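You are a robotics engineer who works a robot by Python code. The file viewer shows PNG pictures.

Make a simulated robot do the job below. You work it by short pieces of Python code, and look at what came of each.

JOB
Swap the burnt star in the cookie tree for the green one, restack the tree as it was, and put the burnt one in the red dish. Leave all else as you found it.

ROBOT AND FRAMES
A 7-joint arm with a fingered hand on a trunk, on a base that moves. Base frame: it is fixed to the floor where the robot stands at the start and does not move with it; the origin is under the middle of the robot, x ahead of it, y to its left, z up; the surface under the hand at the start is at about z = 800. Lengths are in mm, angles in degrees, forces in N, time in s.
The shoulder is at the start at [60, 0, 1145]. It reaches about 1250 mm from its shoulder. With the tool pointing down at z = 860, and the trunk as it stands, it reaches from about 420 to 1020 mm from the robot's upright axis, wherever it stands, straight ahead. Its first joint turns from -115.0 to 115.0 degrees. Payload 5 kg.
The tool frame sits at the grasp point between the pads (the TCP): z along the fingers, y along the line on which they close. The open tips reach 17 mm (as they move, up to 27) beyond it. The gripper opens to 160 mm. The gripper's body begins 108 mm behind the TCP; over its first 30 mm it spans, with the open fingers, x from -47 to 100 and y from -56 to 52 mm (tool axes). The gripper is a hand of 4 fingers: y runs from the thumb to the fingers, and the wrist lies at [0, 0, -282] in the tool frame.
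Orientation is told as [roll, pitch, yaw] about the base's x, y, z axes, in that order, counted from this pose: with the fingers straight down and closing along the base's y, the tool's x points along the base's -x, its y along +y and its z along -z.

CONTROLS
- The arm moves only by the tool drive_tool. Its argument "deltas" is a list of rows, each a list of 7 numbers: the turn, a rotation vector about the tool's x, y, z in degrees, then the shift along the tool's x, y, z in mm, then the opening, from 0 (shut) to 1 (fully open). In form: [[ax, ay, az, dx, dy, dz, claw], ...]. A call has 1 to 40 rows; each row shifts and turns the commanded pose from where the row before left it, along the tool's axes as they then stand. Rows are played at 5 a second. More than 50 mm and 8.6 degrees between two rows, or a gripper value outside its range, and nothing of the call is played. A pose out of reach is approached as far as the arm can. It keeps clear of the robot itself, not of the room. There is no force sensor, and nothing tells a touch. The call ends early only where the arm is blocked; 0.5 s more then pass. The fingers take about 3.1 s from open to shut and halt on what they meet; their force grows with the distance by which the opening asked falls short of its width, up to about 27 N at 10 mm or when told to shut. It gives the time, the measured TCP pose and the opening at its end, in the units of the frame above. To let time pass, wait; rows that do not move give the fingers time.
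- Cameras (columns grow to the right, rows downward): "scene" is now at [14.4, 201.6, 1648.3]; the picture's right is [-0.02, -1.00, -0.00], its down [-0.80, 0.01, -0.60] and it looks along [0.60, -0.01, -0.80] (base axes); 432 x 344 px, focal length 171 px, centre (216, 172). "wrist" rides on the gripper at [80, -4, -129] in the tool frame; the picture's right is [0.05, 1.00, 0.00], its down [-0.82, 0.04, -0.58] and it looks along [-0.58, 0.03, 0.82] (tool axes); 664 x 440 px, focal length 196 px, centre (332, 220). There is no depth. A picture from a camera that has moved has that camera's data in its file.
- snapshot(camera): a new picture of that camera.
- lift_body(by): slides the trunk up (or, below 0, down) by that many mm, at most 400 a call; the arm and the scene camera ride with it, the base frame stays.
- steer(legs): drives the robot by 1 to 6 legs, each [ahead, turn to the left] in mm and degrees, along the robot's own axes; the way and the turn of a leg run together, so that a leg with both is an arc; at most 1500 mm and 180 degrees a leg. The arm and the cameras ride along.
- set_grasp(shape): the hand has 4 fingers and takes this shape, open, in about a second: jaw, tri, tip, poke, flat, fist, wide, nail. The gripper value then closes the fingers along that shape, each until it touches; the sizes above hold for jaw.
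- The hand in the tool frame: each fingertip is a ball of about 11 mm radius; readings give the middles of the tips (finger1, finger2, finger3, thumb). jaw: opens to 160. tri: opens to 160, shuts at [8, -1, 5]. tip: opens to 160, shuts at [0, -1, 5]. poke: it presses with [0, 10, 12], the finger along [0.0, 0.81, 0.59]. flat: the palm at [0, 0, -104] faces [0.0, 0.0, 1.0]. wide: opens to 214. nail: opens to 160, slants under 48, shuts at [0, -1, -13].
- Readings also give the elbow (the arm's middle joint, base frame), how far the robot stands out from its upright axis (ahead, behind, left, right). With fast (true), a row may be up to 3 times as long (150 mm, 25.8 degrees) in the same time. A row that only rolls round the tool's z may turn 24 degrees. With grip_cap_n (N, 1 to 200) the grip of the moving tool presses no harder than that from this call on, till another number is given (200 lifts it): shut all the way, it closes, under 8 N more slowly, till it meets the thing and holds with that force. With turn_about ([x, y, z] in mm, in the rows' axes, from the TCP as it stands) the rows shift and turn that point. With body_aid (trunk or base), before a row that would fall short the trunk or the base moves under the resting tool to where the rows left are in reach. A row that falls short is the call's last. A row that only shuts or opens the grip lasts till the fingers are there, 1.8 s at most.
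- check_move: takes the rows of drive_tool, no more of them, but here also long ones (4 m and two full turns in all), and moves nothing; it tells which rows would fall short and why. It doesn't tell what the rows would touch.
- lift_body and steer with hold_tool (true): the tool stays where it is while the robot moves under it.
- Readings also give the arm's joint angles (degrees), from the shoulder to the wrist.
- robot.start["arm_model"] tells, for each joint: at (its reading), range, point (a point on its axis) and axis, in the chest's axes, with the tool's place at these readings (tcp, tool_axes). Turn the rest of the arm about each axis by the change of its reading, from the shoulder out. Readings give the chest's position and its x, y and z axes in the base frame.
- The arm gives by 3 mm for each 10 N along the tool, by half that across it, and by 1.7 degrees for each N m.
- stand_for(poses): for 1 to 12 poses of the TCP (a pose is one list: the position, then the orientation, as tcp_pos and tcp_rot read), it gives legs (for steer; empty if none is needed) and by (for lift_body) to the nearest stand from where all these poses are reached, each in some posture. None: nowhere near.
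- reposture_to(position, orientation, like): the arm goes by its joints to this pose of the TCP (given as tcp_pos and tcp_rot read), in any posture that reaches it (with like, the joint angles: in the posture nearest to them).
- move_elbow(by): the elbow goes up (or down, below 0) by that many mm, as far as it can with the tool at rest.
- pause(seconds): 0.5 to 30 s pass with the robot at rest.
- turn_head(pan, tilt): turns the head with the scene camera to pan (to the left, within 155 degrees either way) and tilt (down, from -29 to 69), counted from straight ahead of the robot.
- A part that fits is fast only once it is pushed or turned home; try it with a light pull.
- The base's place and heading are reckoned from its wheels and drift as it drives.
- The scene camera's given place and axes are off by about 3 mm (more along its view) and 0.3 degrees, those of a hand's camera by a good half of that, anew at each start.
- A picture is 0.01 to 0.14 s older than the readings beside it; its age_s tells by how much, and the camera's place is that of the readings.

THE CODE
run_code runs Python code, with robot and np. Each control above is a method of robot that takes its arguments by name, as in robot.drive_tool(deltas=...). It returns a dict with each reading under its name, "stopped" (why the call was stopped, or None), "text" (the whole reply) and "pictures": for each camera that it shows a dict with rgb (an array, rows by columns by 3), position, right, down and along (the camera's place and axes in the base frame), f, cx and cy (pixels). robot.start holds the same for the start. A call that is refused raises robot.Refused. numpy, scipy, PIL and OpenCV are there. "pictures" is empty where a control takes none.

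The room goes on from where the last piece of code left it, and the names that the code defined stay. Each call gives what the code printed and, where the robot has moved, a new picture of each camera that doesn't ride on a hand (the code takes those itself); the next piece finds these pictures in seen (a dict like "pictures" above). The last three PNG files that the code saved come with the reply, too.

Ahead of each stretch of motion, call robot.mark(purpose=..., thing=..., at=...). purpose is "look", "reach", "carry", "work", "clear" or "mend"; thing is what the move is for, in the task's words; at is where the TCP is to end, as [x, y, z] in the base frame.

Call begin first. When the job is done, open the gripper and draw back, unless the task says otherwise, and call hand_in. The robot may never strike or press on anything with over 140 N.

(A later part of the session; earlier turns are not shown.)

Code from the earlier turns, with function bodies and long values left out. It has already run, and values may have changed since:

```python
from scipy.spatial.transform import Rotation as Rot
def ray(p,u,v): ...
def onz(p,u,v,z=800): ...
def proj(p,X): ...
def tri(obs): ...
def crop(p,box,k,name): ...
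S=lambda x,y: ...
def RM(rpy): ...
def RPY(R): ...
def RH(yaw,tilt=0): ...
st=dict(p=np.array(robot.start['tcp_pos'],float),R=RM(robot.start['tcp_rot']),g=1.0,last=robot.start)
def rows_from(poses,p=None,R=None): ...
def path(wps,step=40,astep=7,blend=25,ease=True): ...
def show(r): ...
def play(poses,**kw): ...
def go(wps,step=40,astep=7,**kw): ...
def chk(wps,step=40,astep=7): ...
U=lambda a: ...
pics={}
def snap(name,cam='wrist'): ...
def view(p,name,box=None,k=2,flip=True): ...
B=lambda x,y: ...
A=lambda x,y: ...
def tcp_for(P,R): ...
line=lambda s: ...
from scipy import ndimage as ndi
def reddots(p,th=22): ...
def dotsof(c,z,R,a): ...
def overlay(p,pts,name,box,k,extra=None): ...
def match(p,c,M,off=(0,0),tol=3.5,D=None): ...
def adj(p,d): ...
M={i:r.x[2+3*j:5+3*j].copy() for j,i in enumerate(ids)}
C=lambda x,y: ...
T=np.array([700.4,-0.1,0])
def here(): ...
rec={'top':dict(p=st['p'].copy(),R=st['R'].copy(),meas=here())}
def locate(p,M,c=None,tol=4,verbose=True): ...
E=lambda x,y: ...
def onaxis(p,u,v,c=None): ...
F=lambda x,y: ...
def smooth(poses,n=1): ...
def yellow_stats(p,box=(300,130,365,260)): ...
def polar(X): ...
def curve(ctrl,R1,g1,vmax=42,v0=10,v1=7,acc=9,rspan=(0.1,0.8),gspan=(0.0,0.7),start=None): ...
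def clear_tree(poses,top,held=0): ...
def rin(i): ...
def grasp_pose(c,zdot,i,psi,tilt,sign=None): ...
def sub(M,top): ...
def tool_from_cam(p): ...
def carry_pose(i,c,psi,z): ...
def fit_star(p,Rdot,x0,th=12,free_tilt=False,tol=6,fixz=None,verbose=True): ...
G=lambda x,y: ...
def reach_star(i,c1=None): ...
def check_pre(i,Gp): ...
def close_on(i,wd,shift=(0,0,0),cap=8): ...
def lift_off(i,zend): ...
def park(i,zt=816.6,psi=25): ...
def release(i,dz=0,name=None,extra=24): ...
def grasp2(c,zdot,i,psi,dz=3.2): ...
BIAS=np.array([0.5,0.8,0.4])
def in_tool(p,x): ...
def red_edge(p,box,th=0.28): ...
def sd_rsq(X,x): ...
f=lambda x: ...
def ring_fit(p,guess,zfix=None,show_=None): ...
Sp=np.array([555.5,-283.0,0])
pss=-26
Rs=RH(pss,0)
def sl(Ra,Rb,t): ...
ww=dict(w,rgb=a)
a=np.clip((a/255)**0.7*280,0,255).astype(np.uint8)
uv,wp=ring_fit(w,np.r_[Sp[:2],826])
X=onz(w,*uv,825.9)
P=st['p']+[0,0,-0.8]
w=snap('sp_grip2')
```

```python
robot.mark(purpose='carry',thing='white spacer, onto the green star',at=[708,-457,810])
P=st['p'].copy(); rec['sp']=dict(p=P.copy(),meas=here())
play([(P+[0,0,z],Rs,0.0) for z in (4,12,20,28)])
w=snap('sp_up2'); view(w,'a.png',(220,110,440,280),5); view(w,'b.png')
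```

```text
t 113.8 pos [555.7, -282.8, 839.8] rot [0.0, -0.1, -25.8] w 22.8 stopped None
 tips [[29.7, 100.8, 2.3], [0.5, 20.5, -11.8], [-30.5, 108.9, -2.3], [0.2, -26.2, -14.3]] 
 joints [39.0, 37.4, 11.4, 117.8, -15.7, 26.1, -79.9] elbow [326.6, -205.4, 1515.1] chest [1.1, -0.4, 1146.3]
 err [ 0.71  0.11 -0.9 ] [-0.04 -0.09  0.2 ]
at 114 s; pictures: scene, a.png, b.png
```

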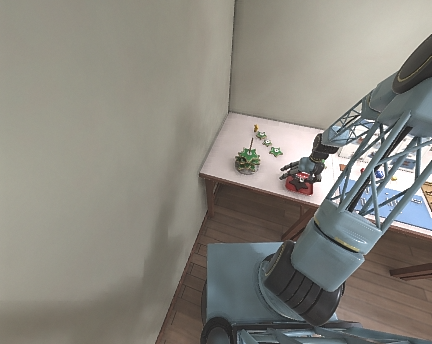

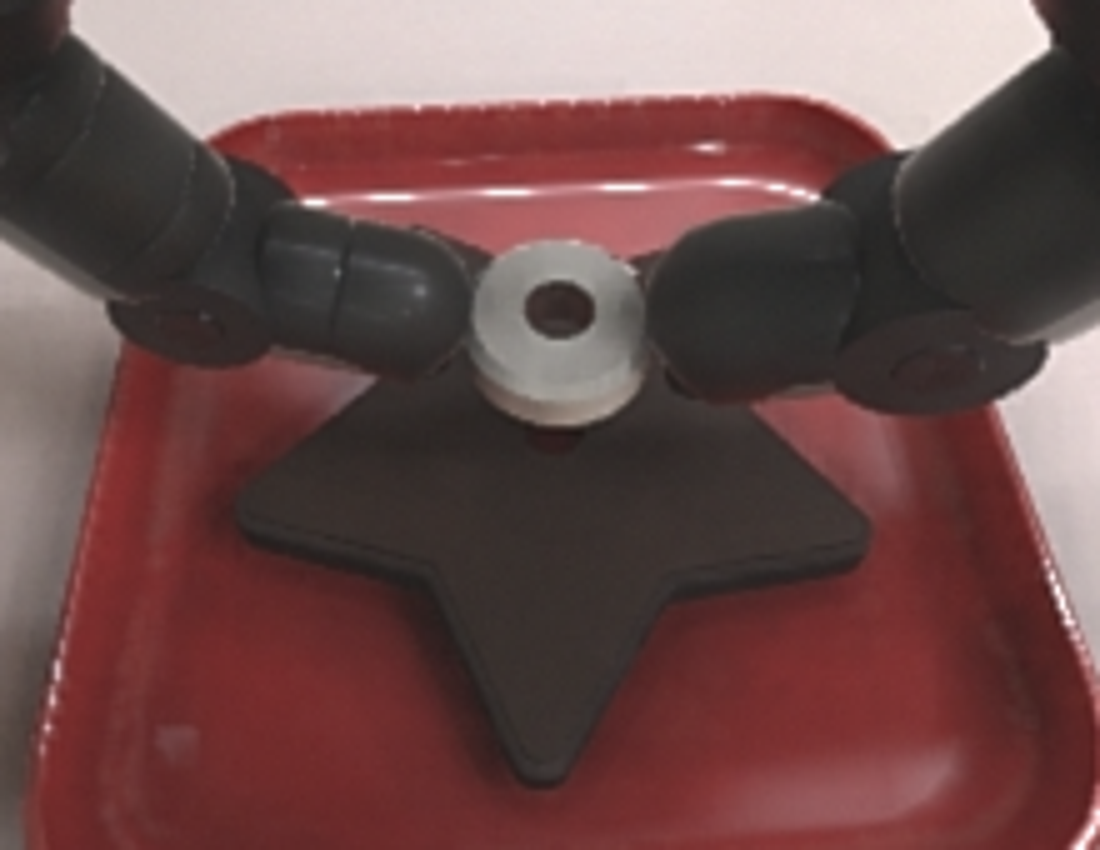

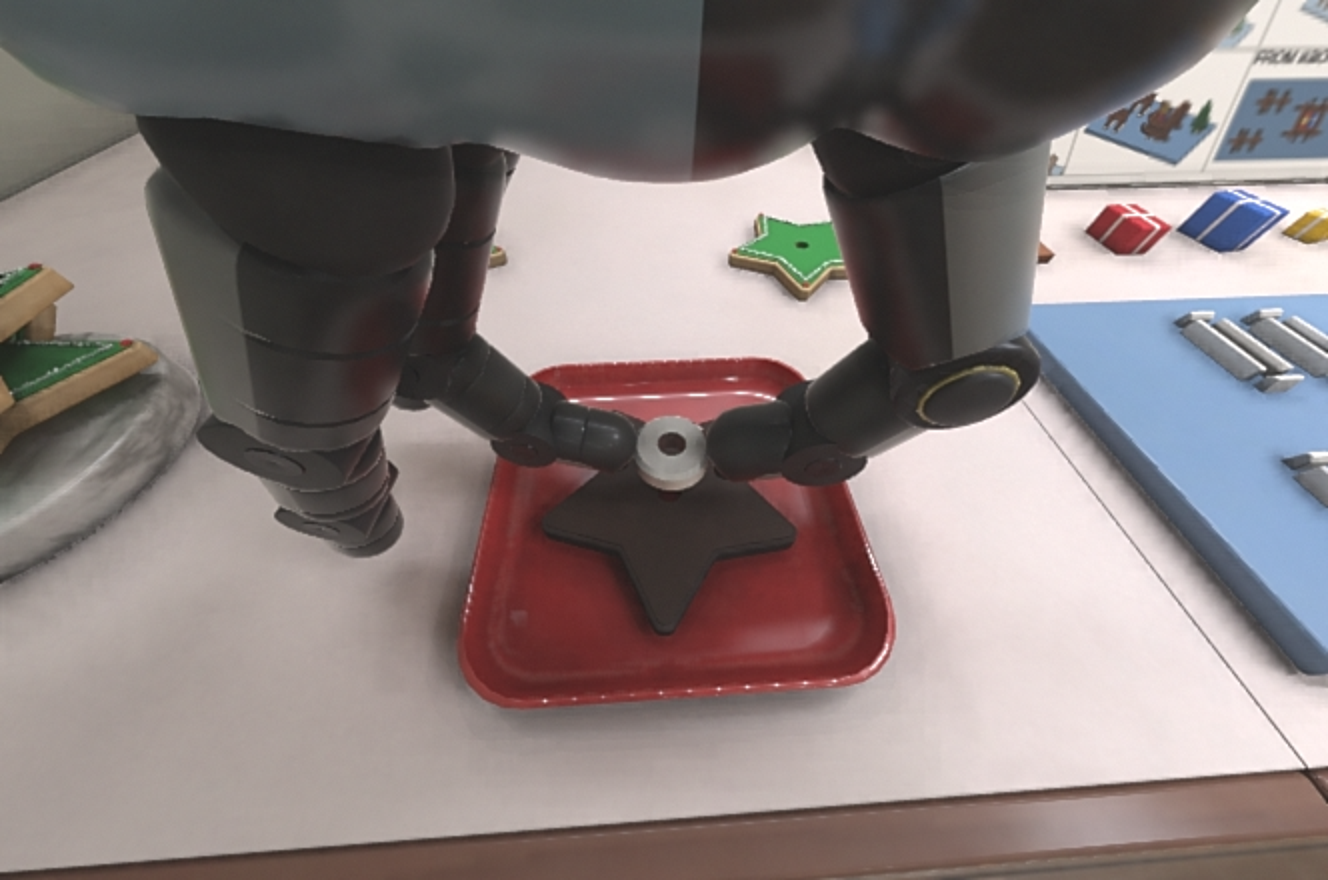

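```python
w=pics['sp_up2']; P_,R_=tool_from_cam(w)
uv,wp=ring_fit(w,P_+[0,0,11.7]); X=onz(w,*uv,P_[2]+11.7); spt=in_tool(w,X); print('spacer top in tool',spt,uv)
GC=np.array([707.8,-457.0,0]); psg=4.0
def RHr(psi,roll,tilt=0): return RM([roll,-tilt,psi])
Rg_=RHr(psg,3.0); print('y axis',Rg_[:,1])
Pd=GC-Rg_@np.r_[spt[:2],-1.6]; Pd[2]=818; Pd[:2]-=BIAS[:2]
robot.mark(purpose='carry',thing='white spacer, onto the green star',at=list(map(float,np.r_[Pd[:2],811])))
d=(Pd-st['p'])*[1,1,0]
ps=curve([st['p']+0.25*d+[0,0,22],Pd+[0,0,60],Pd],Rg_,0,v0=8,v1=6,acc=7,vmax=35,rspan=(0.15,0.85))
print([round(p[2]) for p,_,_ in ps]); play(ps)
w=snap('sp_over'); view(w,'a.png',(220,110,440,280),5)
x=fit_star(w,52,[*GC[:2],813.4,psg],tol=6)
P_,R_=tool_from_cam(w); uv,wp=ring_fit(w,P_+R_@spt); o,d=ray(w,*uv); t=((P_+R_@spt-o)@R_[:,2])/(d@R_[:,2]); X=o+d*t; print('spacer',X,in_tool(w,X),uv)
```

```text
spacer top in tool [ -0.07  -2.75 -11.7 ] (np.float64(328.0021249177451), np.float64(217.99622998464577))
y axis [-0.07  1.    0.05]
[843, 847, 851, 856, 859, 860, 859, 854, 846, 834, 823, 818]
t 116.7 pos [707.0, -455.2, 818.9] rot [2.9, 0.0, 4.0] w 22.7 stopped None
 tips [[29.4, 100.3, 2.1], [0.2, 19.9, -11.8], [-30.4, 100.6, 2.6], [0.2, -26.2, -14.3]] 
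 joints [49.0, 58.2, 22.0, 77.9, -21.7, 49.8, -116.0] elbow [363.6, -324.1, 1374.0] chest [1.0, -0.3, 1146.3]
 err [-0.03 -0.22  0.9 ] [-0.1  -0.01 -0.  ]
n 3 pose [ 707.4  -456.99  814.01    4.63    0.      0.  ] rms 0.19 sd [0.16 0.12 0.34 0.13 0.01 0.01]
spacer [ 708.11 -456.68  830.87] [ -0.12  -2.77 -11.7 ] (np.float64(327.98062220982143), np.float64(218.05454799107144))
at 117 s; pictures: scene, a.png
```

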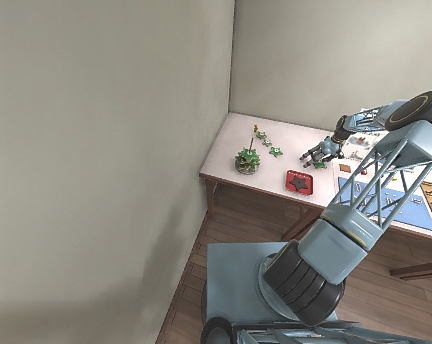

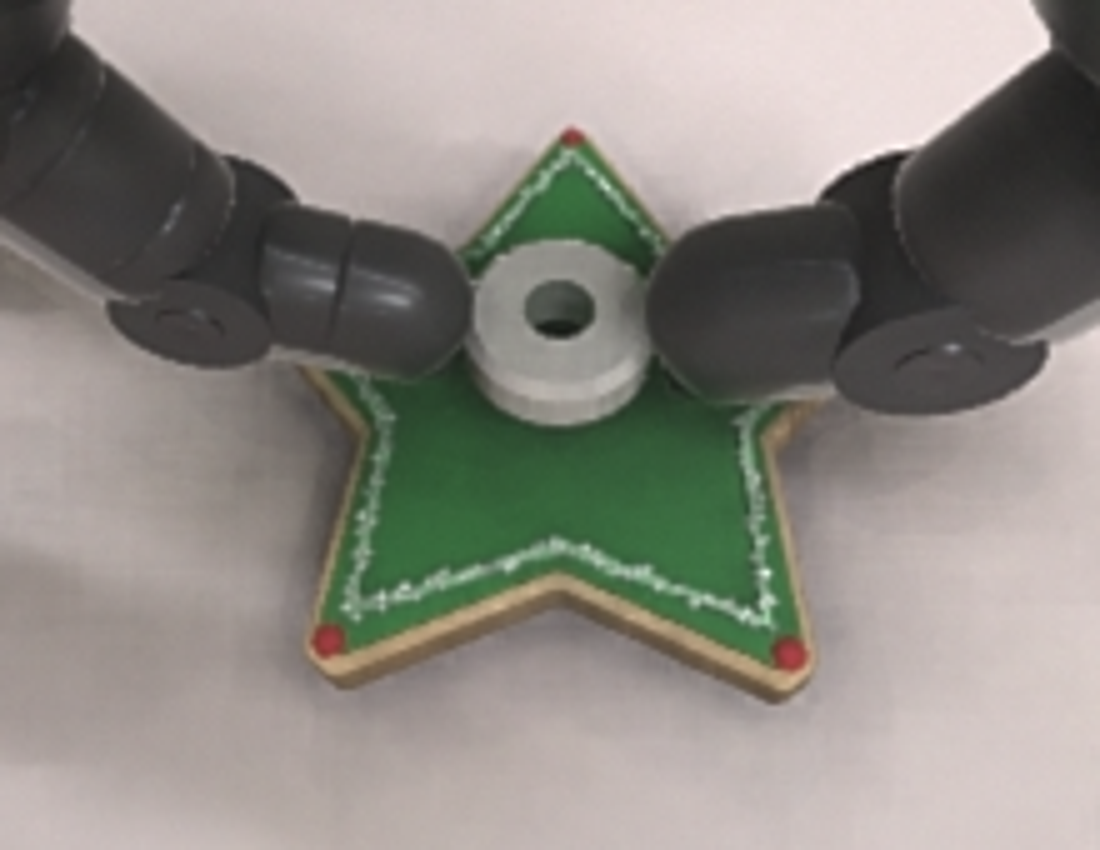

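```python
P=st['p']+[-0.5,-0.7,0]
play([(np.r_[P[:2],z],Rg_,0.0) for z in (813.5,811,809.9)])
w=snap('sp_down'); view(w,'b.png',(220,110,440,280),5)
x=fit_star(w,52,[*GC[:2],813.4,psg],tol=6)
P_,R_=tool_from_cam(w); uv,wp=ring_fit(w,P_+R_@spt); o,d=ray(w,*uv); t=((P_+R_@spt-o)@R_[:,2])/(d@R_[:,2]); X=o+d*t; print('spacer',X,X-x[:3])
```

```text
t 117.5 pos [707.6, -454.7, 810.5] rot [2.8, -0.1, 4.0] w 22.7 stopped None
 tips [[29.4, 100.3, 2.1], [-0.1, 20.7, -11.4], [-30.4, 100.6, 2.6], [0.2, -26.2, -14.3]] 
 joints [48.9, 58.7, 21.8, 77.9, -21.8, 49.3, -115.9] elbow [365.3, -327.9, 1371.5] chest [0.9, -0.4, 1146.3]
 err [1.07 0.98 0.6 ] [-0.19 -0.11 -0.  ]
n 3 pose [ 707.17 -457.74  814.68    4.54    0.      0.  ] rms 0.25 sd [0.15 0.11 0.32 0.13 0.01 0.01]
spacer [ 707.53 -457.86  824.41] [ 0.36 -0.12  9.73]
at 118 s; pictures: scene, b.png
```

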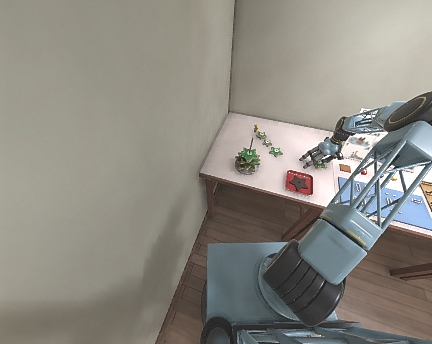

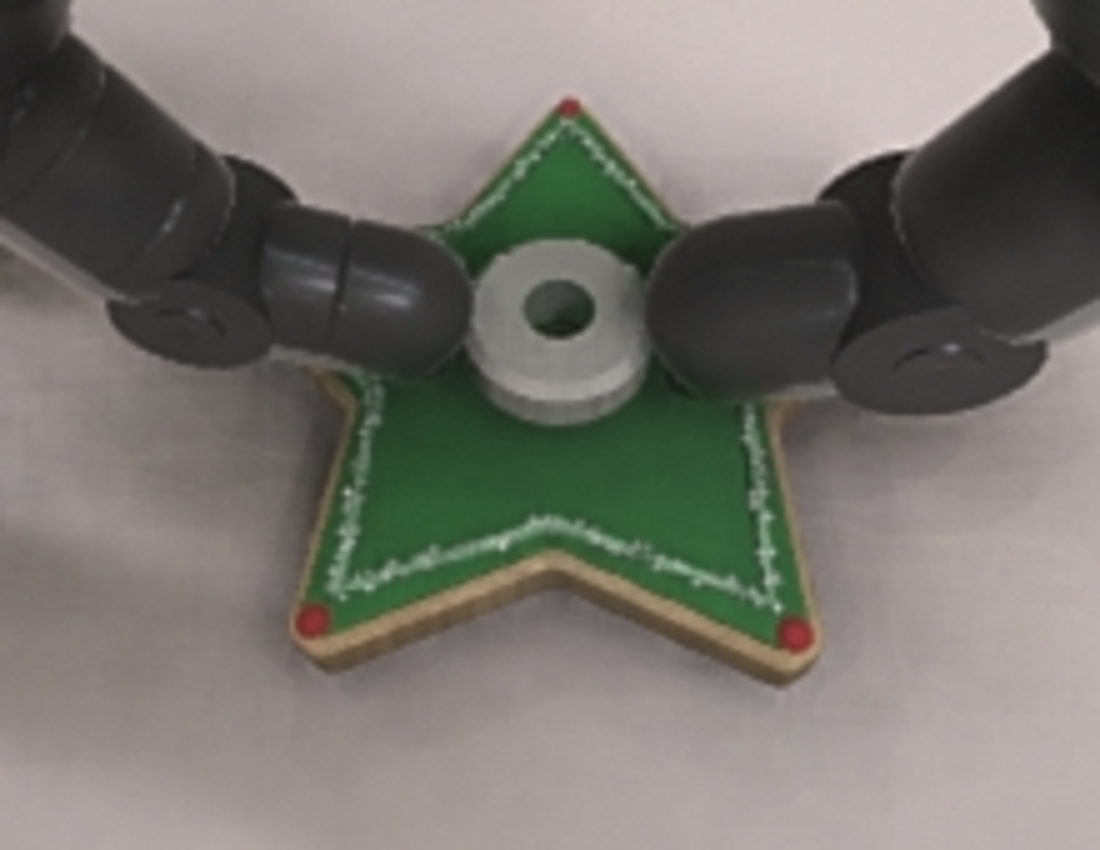

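```python
robot.mark(purpose='clear',thing='white spacer',at=list(map(float,st['p'])))
P=st['p']+[0,0,-0.3]
play([(P,Rg_,40/160),(P,Rg_,40/160)])
w=snap('sp_rel'); view(w,'b.png',(220,110,440,280),5)
x=fit_star(w,52,[*GC[:2],813.4,psg],tol=6); uv,wp=ring_fit(w,x[:3]+[0,0,9]); print('spacer off centre',onz(w,*uv,x[2]+9)-x[:3])
GC=np.array([707.4,-457.2,0]); psg=4.6; Rg0=RHr(psg,0)
Gg=GC-13.2*U(psg)+1.3*U(psg+90)-BIAS*[1,1,0]
robot.mark(purpose='reach',thing='green star',at=list(map(float,np.r_[Gg[:2],805])))
play([(P+[0,0,8],Rg_,44/160),(np.r_[(0.6*P+0.4*Gg)[:2],830],sl(Rg_,Rg0,0.5),47/160),(np.r_[Gg[:2],836],Rg0,70/160),(np.r_[Gg[:2],836],Rg0,70/160)])
w=snap('g_open'); view(w,'a.png',(220,110,440,280),5)
```

```text
t 120.7 pos [706.9, -455.8, 811.3] rot [2.5, -0.2, 4.1] w 40.8 stopped None
 tips [[30.2, 121.7, -10.9], [0.3, 31.5, -11.1], [-29.6, 120.8, -11.7], [-0.2, -33.9, -13.1]] 
 joints [48.8, 58.6, 21.7, 78.0, -22.0, 49.0, -115.8] elbow [363.8, -326.5, 1374.0] chest [0.7, -0.3, 1146.3]
 err [ 0.37 -0.12  1.7 ] [-0.48 -0.23  0.1 ]
n 3 pose [ 707.33 -455.56  812.54    4.49   -0.      0.  ] rms 0.13 sd [0.15 0.11 0.32 0.13 0.01 0.01]
spacer off centre [-0.14  0.63  9.  ]
t 122.0 pos [693.6, -456.0, 836.8] rot [0.0, 0.0, 4.5] w 86.8 stopped None
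 tips [[30.2, 123.7, -14.5], [-0.4, 44.5, 4.9], [-29.6, 120.8, -11.7], [-0.1, -50.6, 3.6]] 
 joints [48.8, 54.9, 20.8, 81.9, -23.1, 47.6, -114.9] elbow [353.4, -317.1, 1398.5] chest [0.8, -0.4, 1146.3]
 err [-0.04  1.76  0.8 ] [ 0.   0.  -0.1]
at 122 s; pictures: scene, b.png, a.png
```

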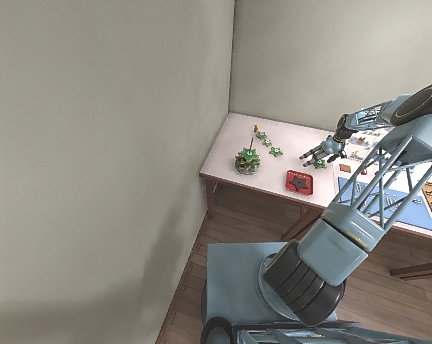

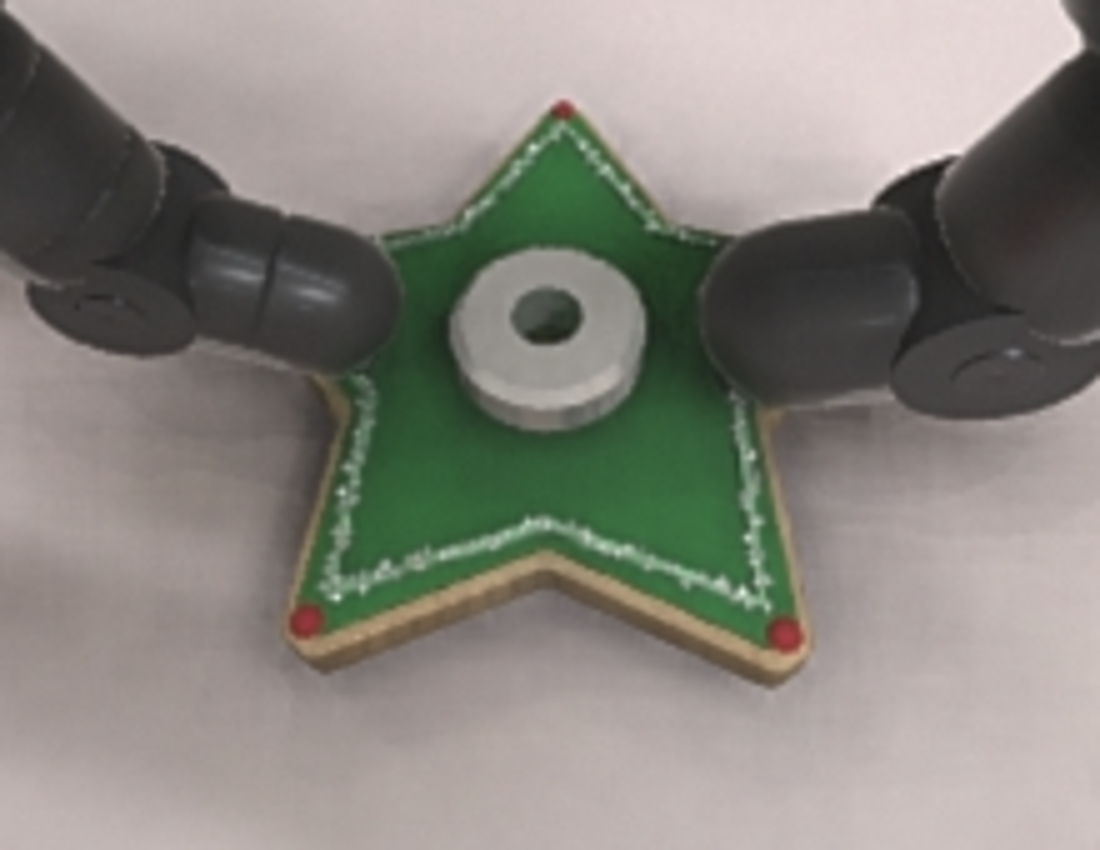

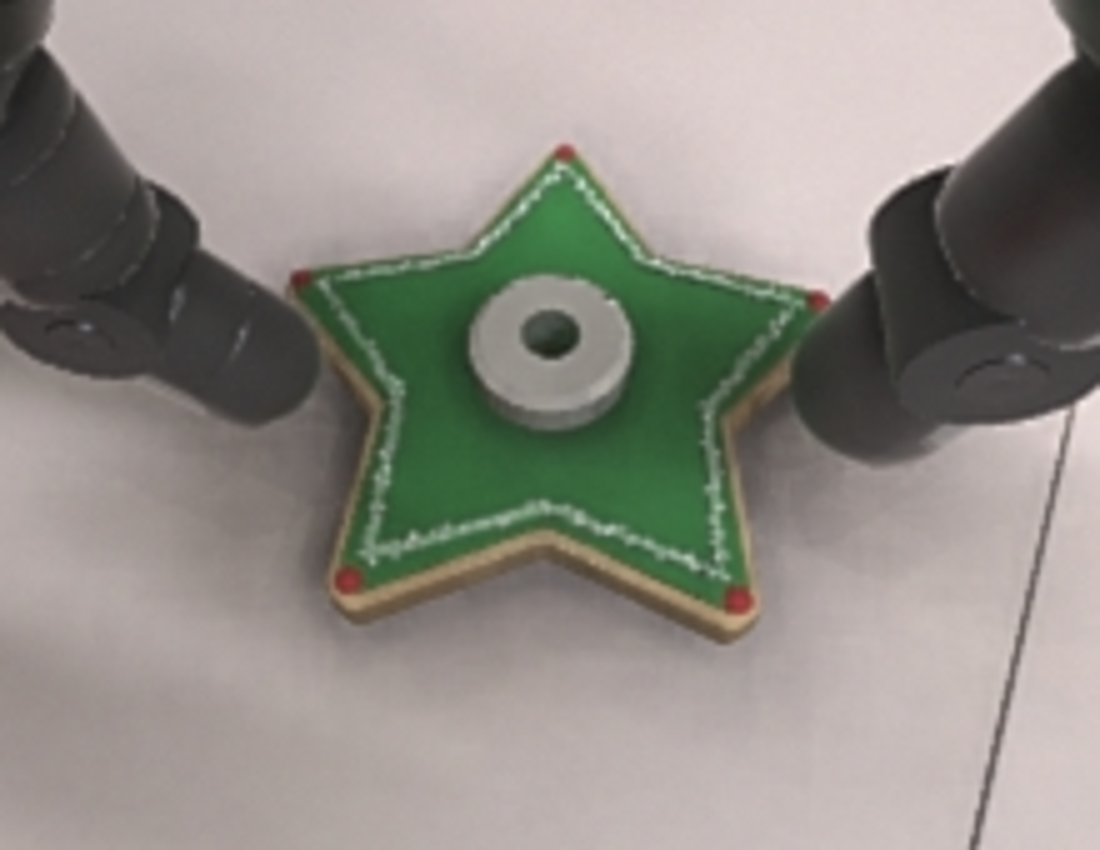

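```python
w=pics['g_open']; x=fit_star(w,52,[*GC[:2],813.4,psg],tol=6); print(in_tool(w,x))
r_=robot.set_grasp(shape='tip'); st['last']=r_; st['g']=1.0; show(r_)
Rg1=RHr(4.5,0.8)
P=st['p'].copy(); e=in_tool(w,x); P[:2]+=((-e[0]-13.4)*U(psg)+(e[1]+1.3)*U(psg+90))[:2]
play([(np.r_[P[:2],836],Rg1,0.75),(np.r_[P[:2],836],Rg1,0.6),(np.r_[P[:2],836],Rg1,70/160),(np.r_[P[:2],836],Rg1,70/160),(np.r_[P[:2],827],Rg1,70/160),(np.r_[P[:2],821],Rg1,70/160),(np.r_[P[:2],819],Rg1,66/160)])
w=snap('g_pre'); view(w,'a.png',(220,110,440,280),5); x=fit_star(w,52,[*GC[:2],813.4,psg],tol=6); print(in_tool(w,x))
```

```text
n 5 pose [ 708.02 -456.52  813.43    4.6     0.     -0.  ] rms 0.25 sd [0.19 0.1  0.32 0.12 0.01 0.01]
[-13.43  -1.74  24.09]
t 123.0 pos [693.7, -455.9, 836.6] rot [0.0, 0.0, 4.5] w 159.9 stopped None
 tips [[30.2, 123.7, -14.5], [0.9, 90.5, 6.9], [-30.5, 121.0, -11.0], [0.4, -90.9, 5.3]] 
 joints [48.8, 54.9, 20.8, 81.8, -23.1, 47.6, -114.9] elbow [353.4, -317.1, 1398.5] chest [0.9, -0.4, 1146.3]
t 127.1 pos [694.0, -458.5, 819.7] rot [0.6, 0.0, 4.6] w 65.2 stopped None
 tips [[30.1, 123.5, -13.1], [0.3, 42.5, 6.2], [-30.5, 121.0, -11.0], [0.3, -46.0, 3.9]] 
 joints [48.9, 56.4, 20.8, 81.3, -23.2, 46.9, -115.2] elbow [360.5, -319.8, 1388.1] chest [0.9, -0.4, 1146.3]
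 err [ 0.29 -0.31  0.7 ] [-0.2  -0.02  0.1 ]
n 4 pose [ 706.8  -457.28  812.9     4.92    0.     -0.  ] rms 0.18 sd [0.19 0.11 0.31 0.12 0.01 0.01]
[-13.49  -1.98   6.6 ]
at 127 s; pictures: scene, a.png
```

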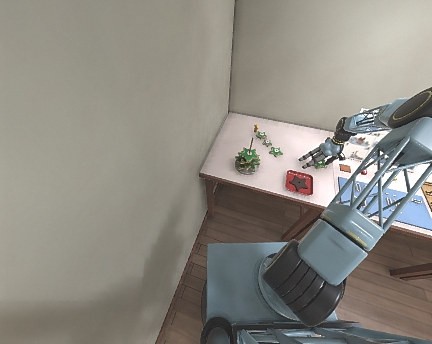

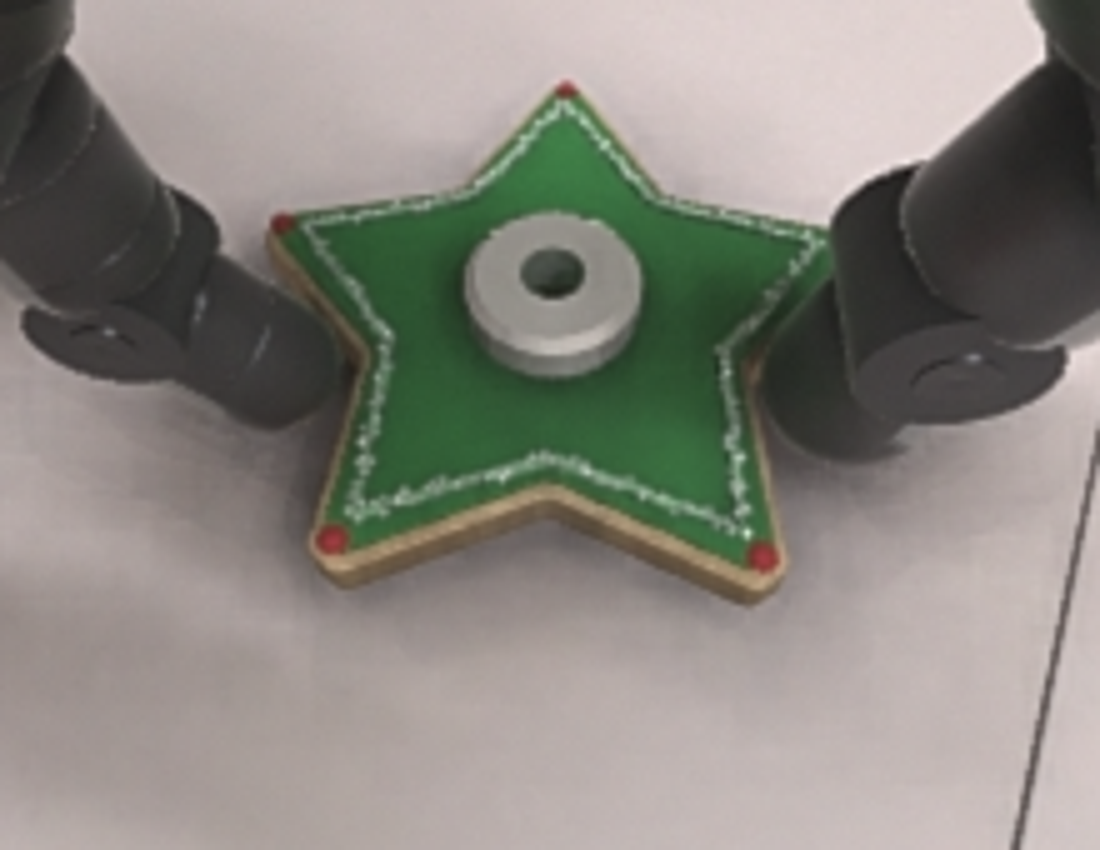

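```python
P=st['p'].copy()
play([(np.r_[P[:2],816.5],Rg1,66/160),(np.r_[P[:2],814.0],Rg1,66/160)],grip_cap_n=5)
w=snap('g_press'); view(w,'b.png',(220,110,440,280),5); x=fit_star(w,52,[*GC[:2],813.4,psg],tol=6); print(in_tool(w,x))
play([(st['p'],Rg1,0.0),(st['p'],Rg1,0.0),(st['p'],Rg1,0.0)],grip_cap_n=5)
w=snap('g_grip'); view(w,'a.png',(220,110,440,280),5); x=fit_star(w,52,[*GC[:2],813.4,psg],tol=6,free_tilt=True); print(in_tool(w,x))
```

```text
t 127.8 pos [694.6, -457.8, 818.5] rot [0.2, -0.1, 4.4] w 65.9 stopped None
 tips [[30.1, 123.5, -13.1], [0.3, 42.5, 6.2], [-29.7, 125.0, -15.4], [0.3, -46.0, 3.9]] 
 joints [48.7, 56.4, 20.5, 81.5, -23.4, 46.4, -114.8] elbow [358.0, -318.2, 1389.3] chest [-0.8, 0.3, 1145.4]
 err [0.89 0.39 4.5 ] [-0.59 -0.15 -0.1 ]
n 4 pose [ 707.34 -457.35  813.68    4.87   -0.     -0.  ] rms 0.11 sd [0.19 0.11 0.31 0.12 0.01 0.01]
[-13.42  -2.17   5.69]
t 128.9 pos [695.2, -458.7, 817.1] rot [0.2, -0.1, 4.4] w 61.3 stopped None
 tips [[29.5, 112.0, -3.6], [-0.7, 38.7, 5.5], [-29.3, 118.2, -8.4], [0.4, -43.3, 3.6]] 
 joints [48.6, 56.4, 20.5, 81.4, -23.4, 46.5, -114.9] elbow [361.5, -316.5, 1387.0] chest [-0.8, 0.2, 1145.2]
 err [ 1.49 -0.51  3.1 ] [-0.59 -0.15 -0.1 ]
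n 4 pose [ 706.82 -458.31  813.84    5.17    0.08   -0.1 ] rms 0.21 sd [0.22 0.11 0.39 0.16 0.47 0.3 ]
[-13.34  -1.97   5.27]
at 129 s; pictures: scene, b.png, a.png
```

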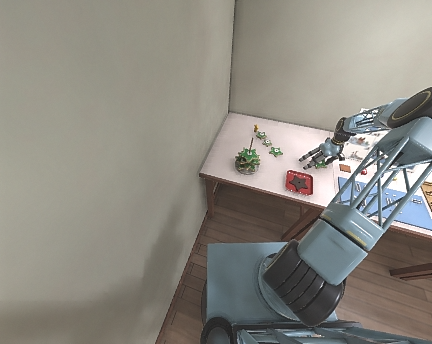

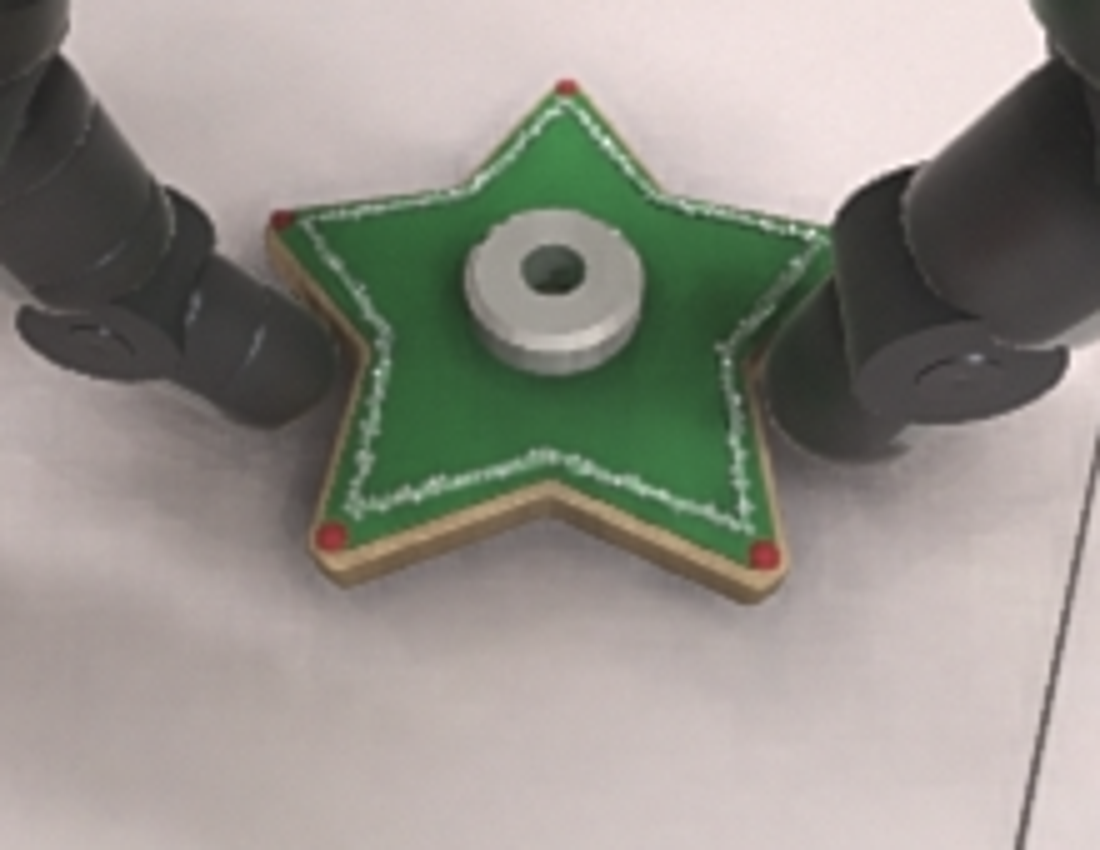

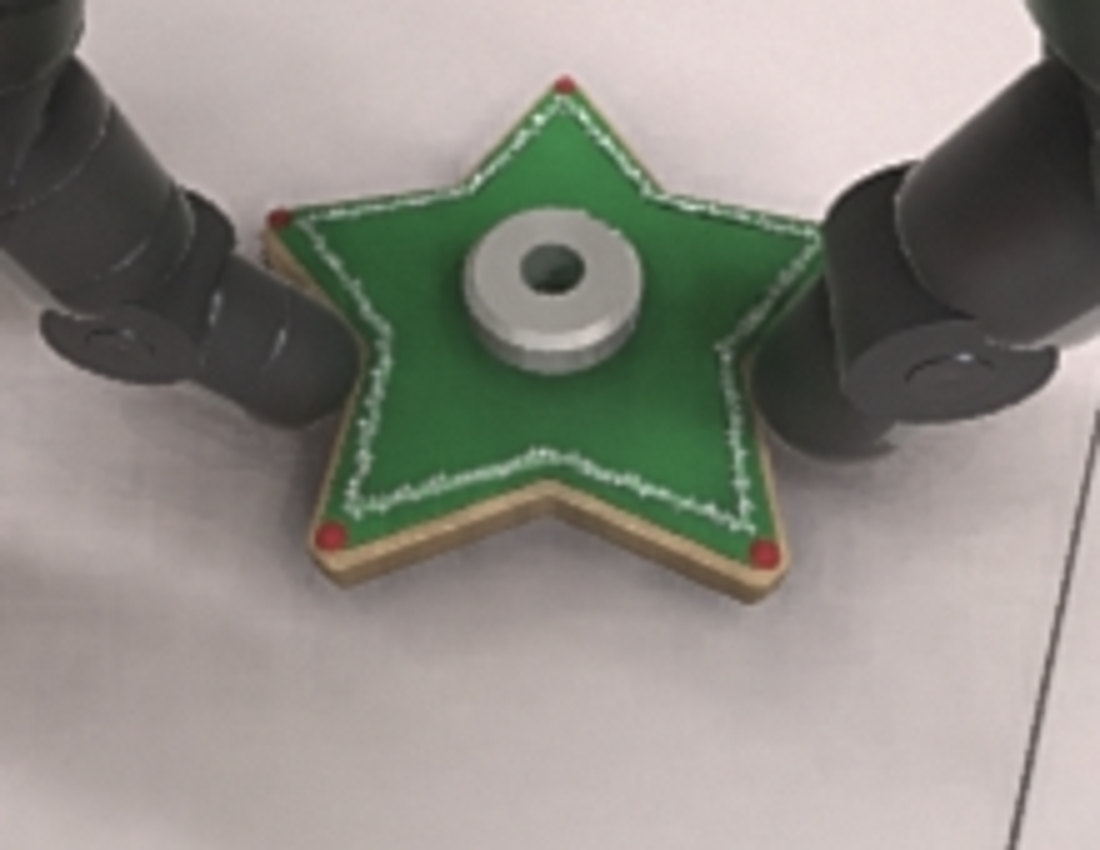

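```python
robot.mark(purpose='carry',thing='green star with the spacer, onto the rod',at=[694,-12,934])
P=st['p'].copy()
play([(np.r_[P[:2],z],Rg1,0.0) for z in (815.5,817.5,820,823,826)])
w=snap('g_up'); view(w,'a.png',(220,110,440,280),5); x=fit_star(w,52,[*GC[:2],821,psg],tol=8,free_tilt=True); print(in_tool(w,x))
```

```text
t 130.4 pos [693.6, -457.6, 825.1] rot [0.6, 0.0, 4.5] w 59.3 stopped None
 tips [[30.0, 99.3, 2.4], [-0.4, 40.3, 6.8], [-30.8, 99.9, 2.4], [0.1, -42.5, 3.8]] 
 joints [49.0, 55.9, 20.9, 81.5, -23.0, 47.3, -115.3] elbow [356.0, -317.1, 1390.3] chest [-0.3, -0.1, 1145.2]
 err [-0.11  0.59 -0.9 ] [-0.2  -0.02 -0.  ]
n 4 pose [ 706.66 -456.79  819.88    5.05    0.12    3.26] rms 0.22 sd [0.22 0.11 0.39 0.15 0.44 0.29]
[-13.39  -1.29   6.65]
at 130 s; pictures: scene, a.png
```

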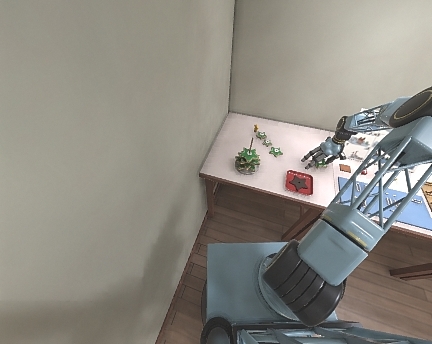

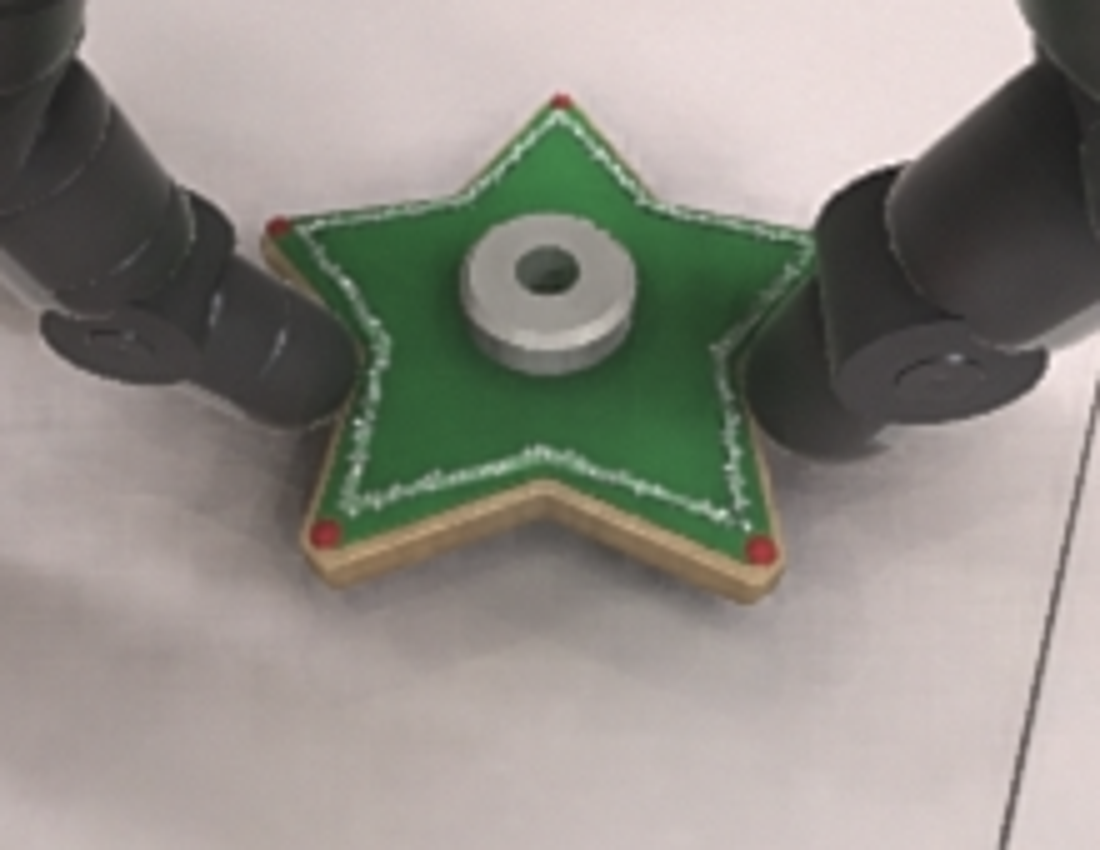

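```python
def held(name,Rdot,t0,ang,free=True):
    """star pose from a new picture, starting from its last place in the tool"""
    w=snap(name); P_,R_=tool_from_cam(w); X=P_+R_@t0
    x=fit_star(w,Rdot,[*X,ang],tol=8,free_tilt=free); t=in_tool(w,x)
    psi=RPY(R_)[2]; tv=np.r_[x[4:],0]; print('in tool',t,'nose down %.1f, left up %.1f'%(tv@U(psi+90),tv@U(psi)))
    return w,x,t
w,x,tg=held('g_up1',52,np.array([-13.4,-1.3,6.6]),5)
play([(st['p']+[0,0,z],Rg1,0.0) for z in (1,2,3,4)],grip_cap_n=8)
w,x,tg=held('g_up2',52,tg,5); view(w,'a.png',(220,110,440,280),5)
```

```text
n 4 pose [ 706.68 -456.8   819.85    5.04    0.13    3.25] rms 0.23 sd [0.22 0.11 0.39 0.15 0.44 0.29]
in tool [-13.41  -1.3    6.69] nose down 3.2, left up 0.4
t 131.7 pos [693.0, -456.6, 830.2] rot [0.5, 0.0, 4.5] w 58.1 stopped None
 tips [[30.5, 95.1, 3.6], [-0.1, 38.7, 6.6], [-30.4, 95.1, 3.6], [-0.6, -42.0, 4.5]] 
 joints [49.0, 55.6, 21.0, 81.5, -22.9, 47.6, -115.2] elbow [357.5, -319.0, 1396.3] chest [-0.3, -0.2, 1145.2]
 err [-0.71  1.59  0.2 ] [-0.3  -0.02  0.  ]
n 4 pose [ 706.4  -456.23  822.75    5.09    0.05    3.24] rms 0.28 sd [0.22 0.11 0.39 0.15 0.44 0.29]
in tool [-13.36  -1.2    6.84] nose down 3.2, left up 0.3
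at 132 s; pictures: scene, a.png
```

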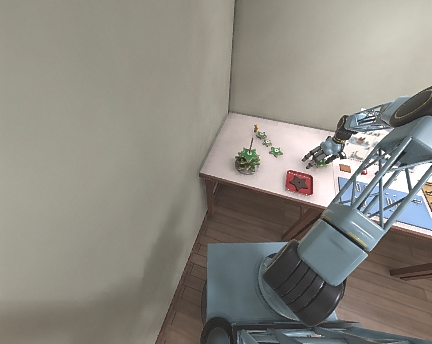

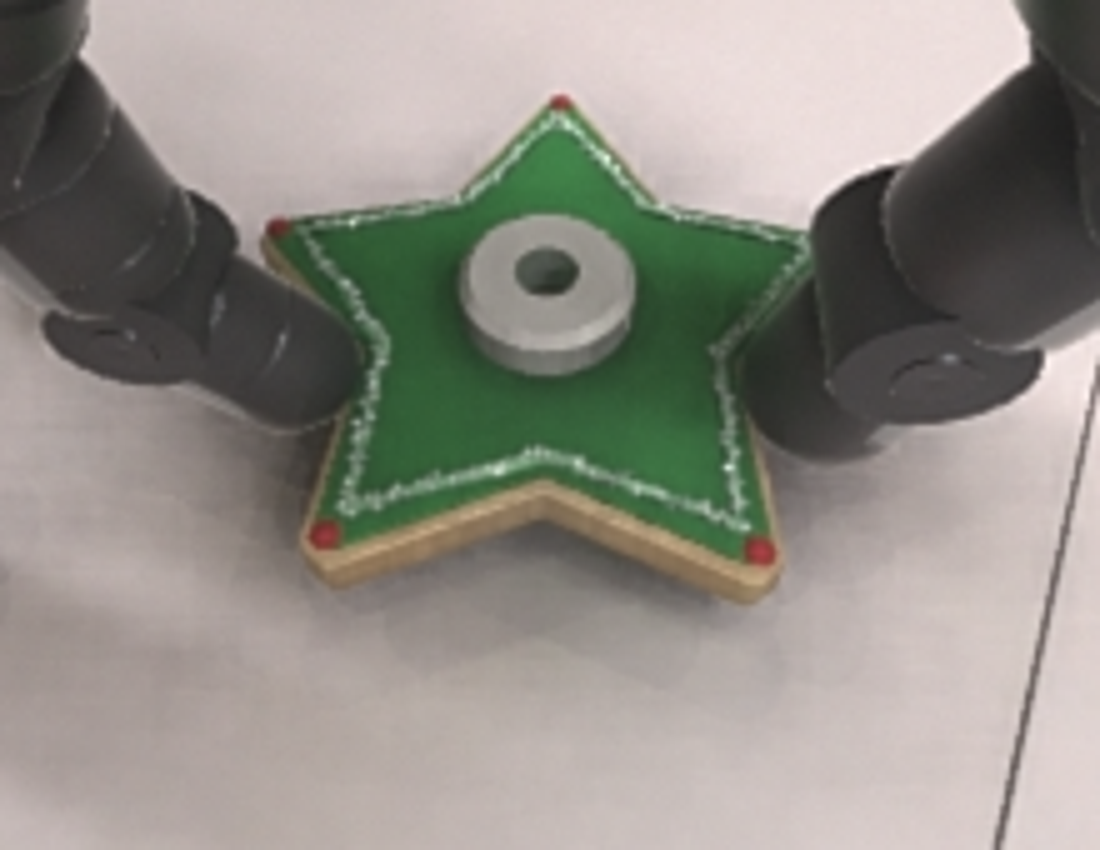

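```python
def star_gap(ps,t_tool,Rs_,top):
    gm=1e9; prev=st['p']
    for p,R,g in ps:
        for f_ in(0.5,1):
            c=prev*(1-f_)+p*f_+R@t_tool; d=np.hypot(*(c-T)[:2])
            for rr,zz in [(4,1036)]+[(21+7*k,1034.8-21.25*k+10) for k in range(top,10)]:
                gm=min(gm,np.hypot(max(d-Rs_-rr,0),max(c[2]-13.5-zz,0)))
        prev=p
    return round(gm,1)
def to_rod(i,t_tool,psi,nose,left=0.0,roll0=0.0,top=None,name=None,dz=9):
    R=RHr(psi,roll0-left,nose); top=i+1 if top is None else top
    Ph=np.r_[T[:2],1035+12.3+dz]-R@t_tool-BIAS
    robot.mark(purpose='carry',thing=name,at=list(map(float,np.r_[Ph[:2],M[i][0]+t_tool[2]])))
    d=(Ph-st['p'])*[1,1,0]
    ps=curve([st['p']+[0,0,170],np.r_[(st['p']+0.25*d)[:2],1110],Ph+[0,0,42]-0.04*d,Ph],R,st['g'],v0=6,v1=5,acc=6,vmax=36,rspan=(0.05,0.8))
    c=clear_tree(ps,top,st['last']['width']); gp=star_gap(ps,t_tool,M[i][1]+3.5,top); print(len(ps),c,gp,robot.check_move(deltas=rows_from(ps))['text'].split('\n')[0])
    return ps,(c[0]>5 and gp>5)
M[5]=np.array([928.8,52.0,60.8])
ps,ok=to_rod(5,tg,-11.8,3.2,0.3,0.8,name='green star with the spacer, onto the rod')
if ok:
    play(ps); w,x,tg=held('g_hover',52,tg,-11.2); view(w,'a.png',(220,60,440,280),5)
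    wa,_=locate(w,sub(M,6)); x2=fit_star(wa,52,x[:4],free_tilt=True,tol=6)
```

```text
22 (np.float64(27.7), 18, array([ 697.,   13., 1073.])) 6.4 every row is in reach
t 136.6 pos [686.1, 3.5, 1061.4] rot [0.9, -2.9, -12.0] w 58.0 stopped None
 tips [[30.5, 95.1, 3.6], [-0.1, 38.7, 6.6], [-30.4, 95.1, 3.6], [-0.6, -42.0, 4.5]] 
 joints [21.3, 23.5, 26.9, 106.8, -13.8, 49.6, -66.0] elbow [285.0, -69.0, 1588.5] chest [-0.4, 0.1, 1145.2]
 err [-0.6   0.48 -0.59] [ 0.45  0.21 -0.18]
n 4 pose [ 700.46   -0.27 1055.68  -11.35    1.11    1.64] rms 0.15 sd [0.24 0.1  0.38 0.15 0.42 0.28]
in tool [-13.37  -1.28   7.37] nose down 1.8, left up 0.7
n 9 adj [ 0.71 -0.11 -0.83 -0.09 -0.1   0.18] rms 0.39911601592721474
n 4 pose [ 701.45   -0.28 1055.05  -11.17    1.01    1.55] rms 0.14 sd [0.25 0.1  0.38 0.16 0.42 0.28]
at 137 s; pictures: scene, a.png
```

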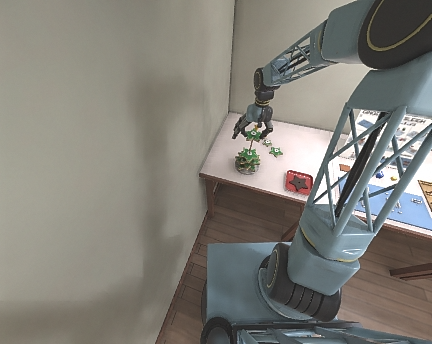

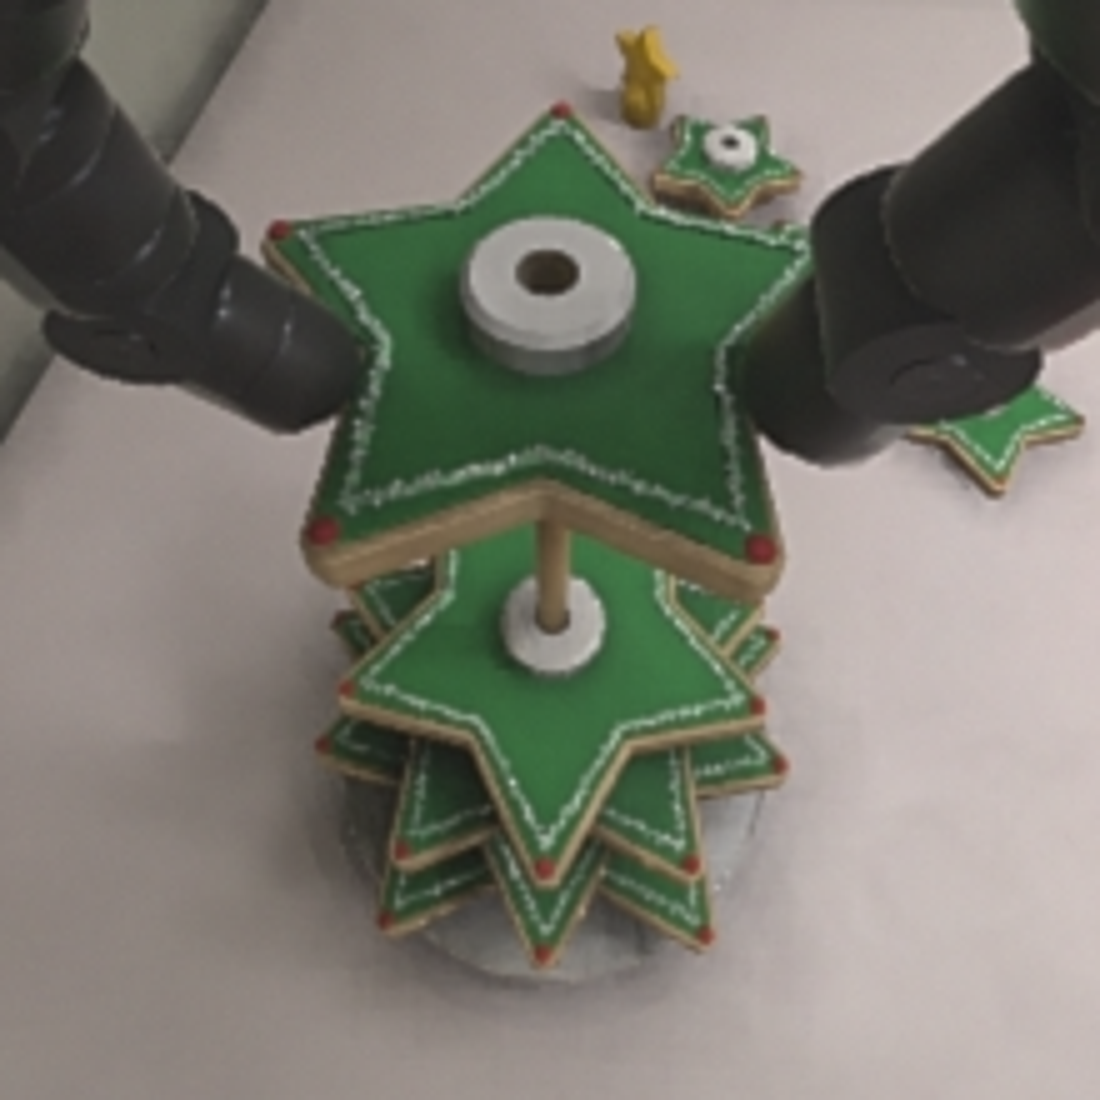

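```python
def rod_lateral(p,z0,z1,c=None):
    """sideways offset (mm, + = picture left when upright) of the seen rod from the axis c between heights z0 and z1"""
    c=T if c is None else c; out=[]
    a=p['rgb'].astype(np.float32); wood=np.clip(((a[...,0]-a[...,2])/(a[...,0]+5)-0.15)/0.15,0,1)*(a[...,0]>a[...,1])
    for z in np.linspace(z0,z1,8):
        X=np.r_[c[:2],z]; u,v=proj(p,X); s=((X-p['position'])@p['along'])/p['f']
        us=u+np.linspace(-7/s,7/s,57); val=ndi.map_coordinates(wood,[np.full_like(us,v-.5),us-.5],order=1)
        out.append(((val*us).sum()/val.sum()-u)*s)
    return np.round(out,1)
print(rod_lateral(wa,935,968))
def adjust(t_tool,dxy,dnose=0,dleft=0):
    """new commanded pose: star centre shifted by dxy, tilted about its centre"""
    psi=RPY(st['R'])[2]; Q=Rot.from_rotvec(-dnose*U(psi+90)-dleft*U(psi),degrees=True).as_matrix()
    R=Q@st['R']; return st['p']+st['R']@t_tool-R@t_tool+np.r_[dxy,0],R
lat=np.median(rod_lateral(wa,935,968)); tgt=T[:2]+lat*U(78)[:2]
dxy=tgt-x2[:2]; print(dxy)
P,R=adjust(tg,dxy*0.9,1.7,0.5)
play([(P+[0,0,z],R,0.0) for z in (-2,-6,-10,-14,-18,-22,-27,-32)])
w,x,tg=held('g_on',52,tg,-11.2); view(w,'a.png',(220,60,440,280),5)
```

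```text
[ 0.1 -0.   0.  -0.4 -0.2  0.   0.  -0.6]
[-1.05  0.18]
t 138.7 pos [685.3, 3.8, 1030.3] rot [-0.1, -5.0, -11.8] w 58.0 stopped None
 tips [[30.5, 95.1, 3.6], [-0.1, 38.7, 6.6], [-30.4, 95.1, 3.6], [-0.6, -42.0, 4.5]] 
 joints [19.5, 24.6, 25.3, 109.7, -16.8, 44.2, -63.1] elbow [297.8, -64.3, 1581.1] chest [-0.4, 0.2, 1145.2]
 err [-0.29  0.52  0.73] [-0.12 -0.08 -0.04]
n 4 pose [ 698.92    2.14 1025.07  -11.34    0.01    0.02] rms 0.17 sd [0.25 0.11 0.38 0.16 0.42 0.28]
in tool [-13.41  -1.26   7.48] nose down 0.0, left up 0.0
at 139 s; pictures: scene, a.png
```

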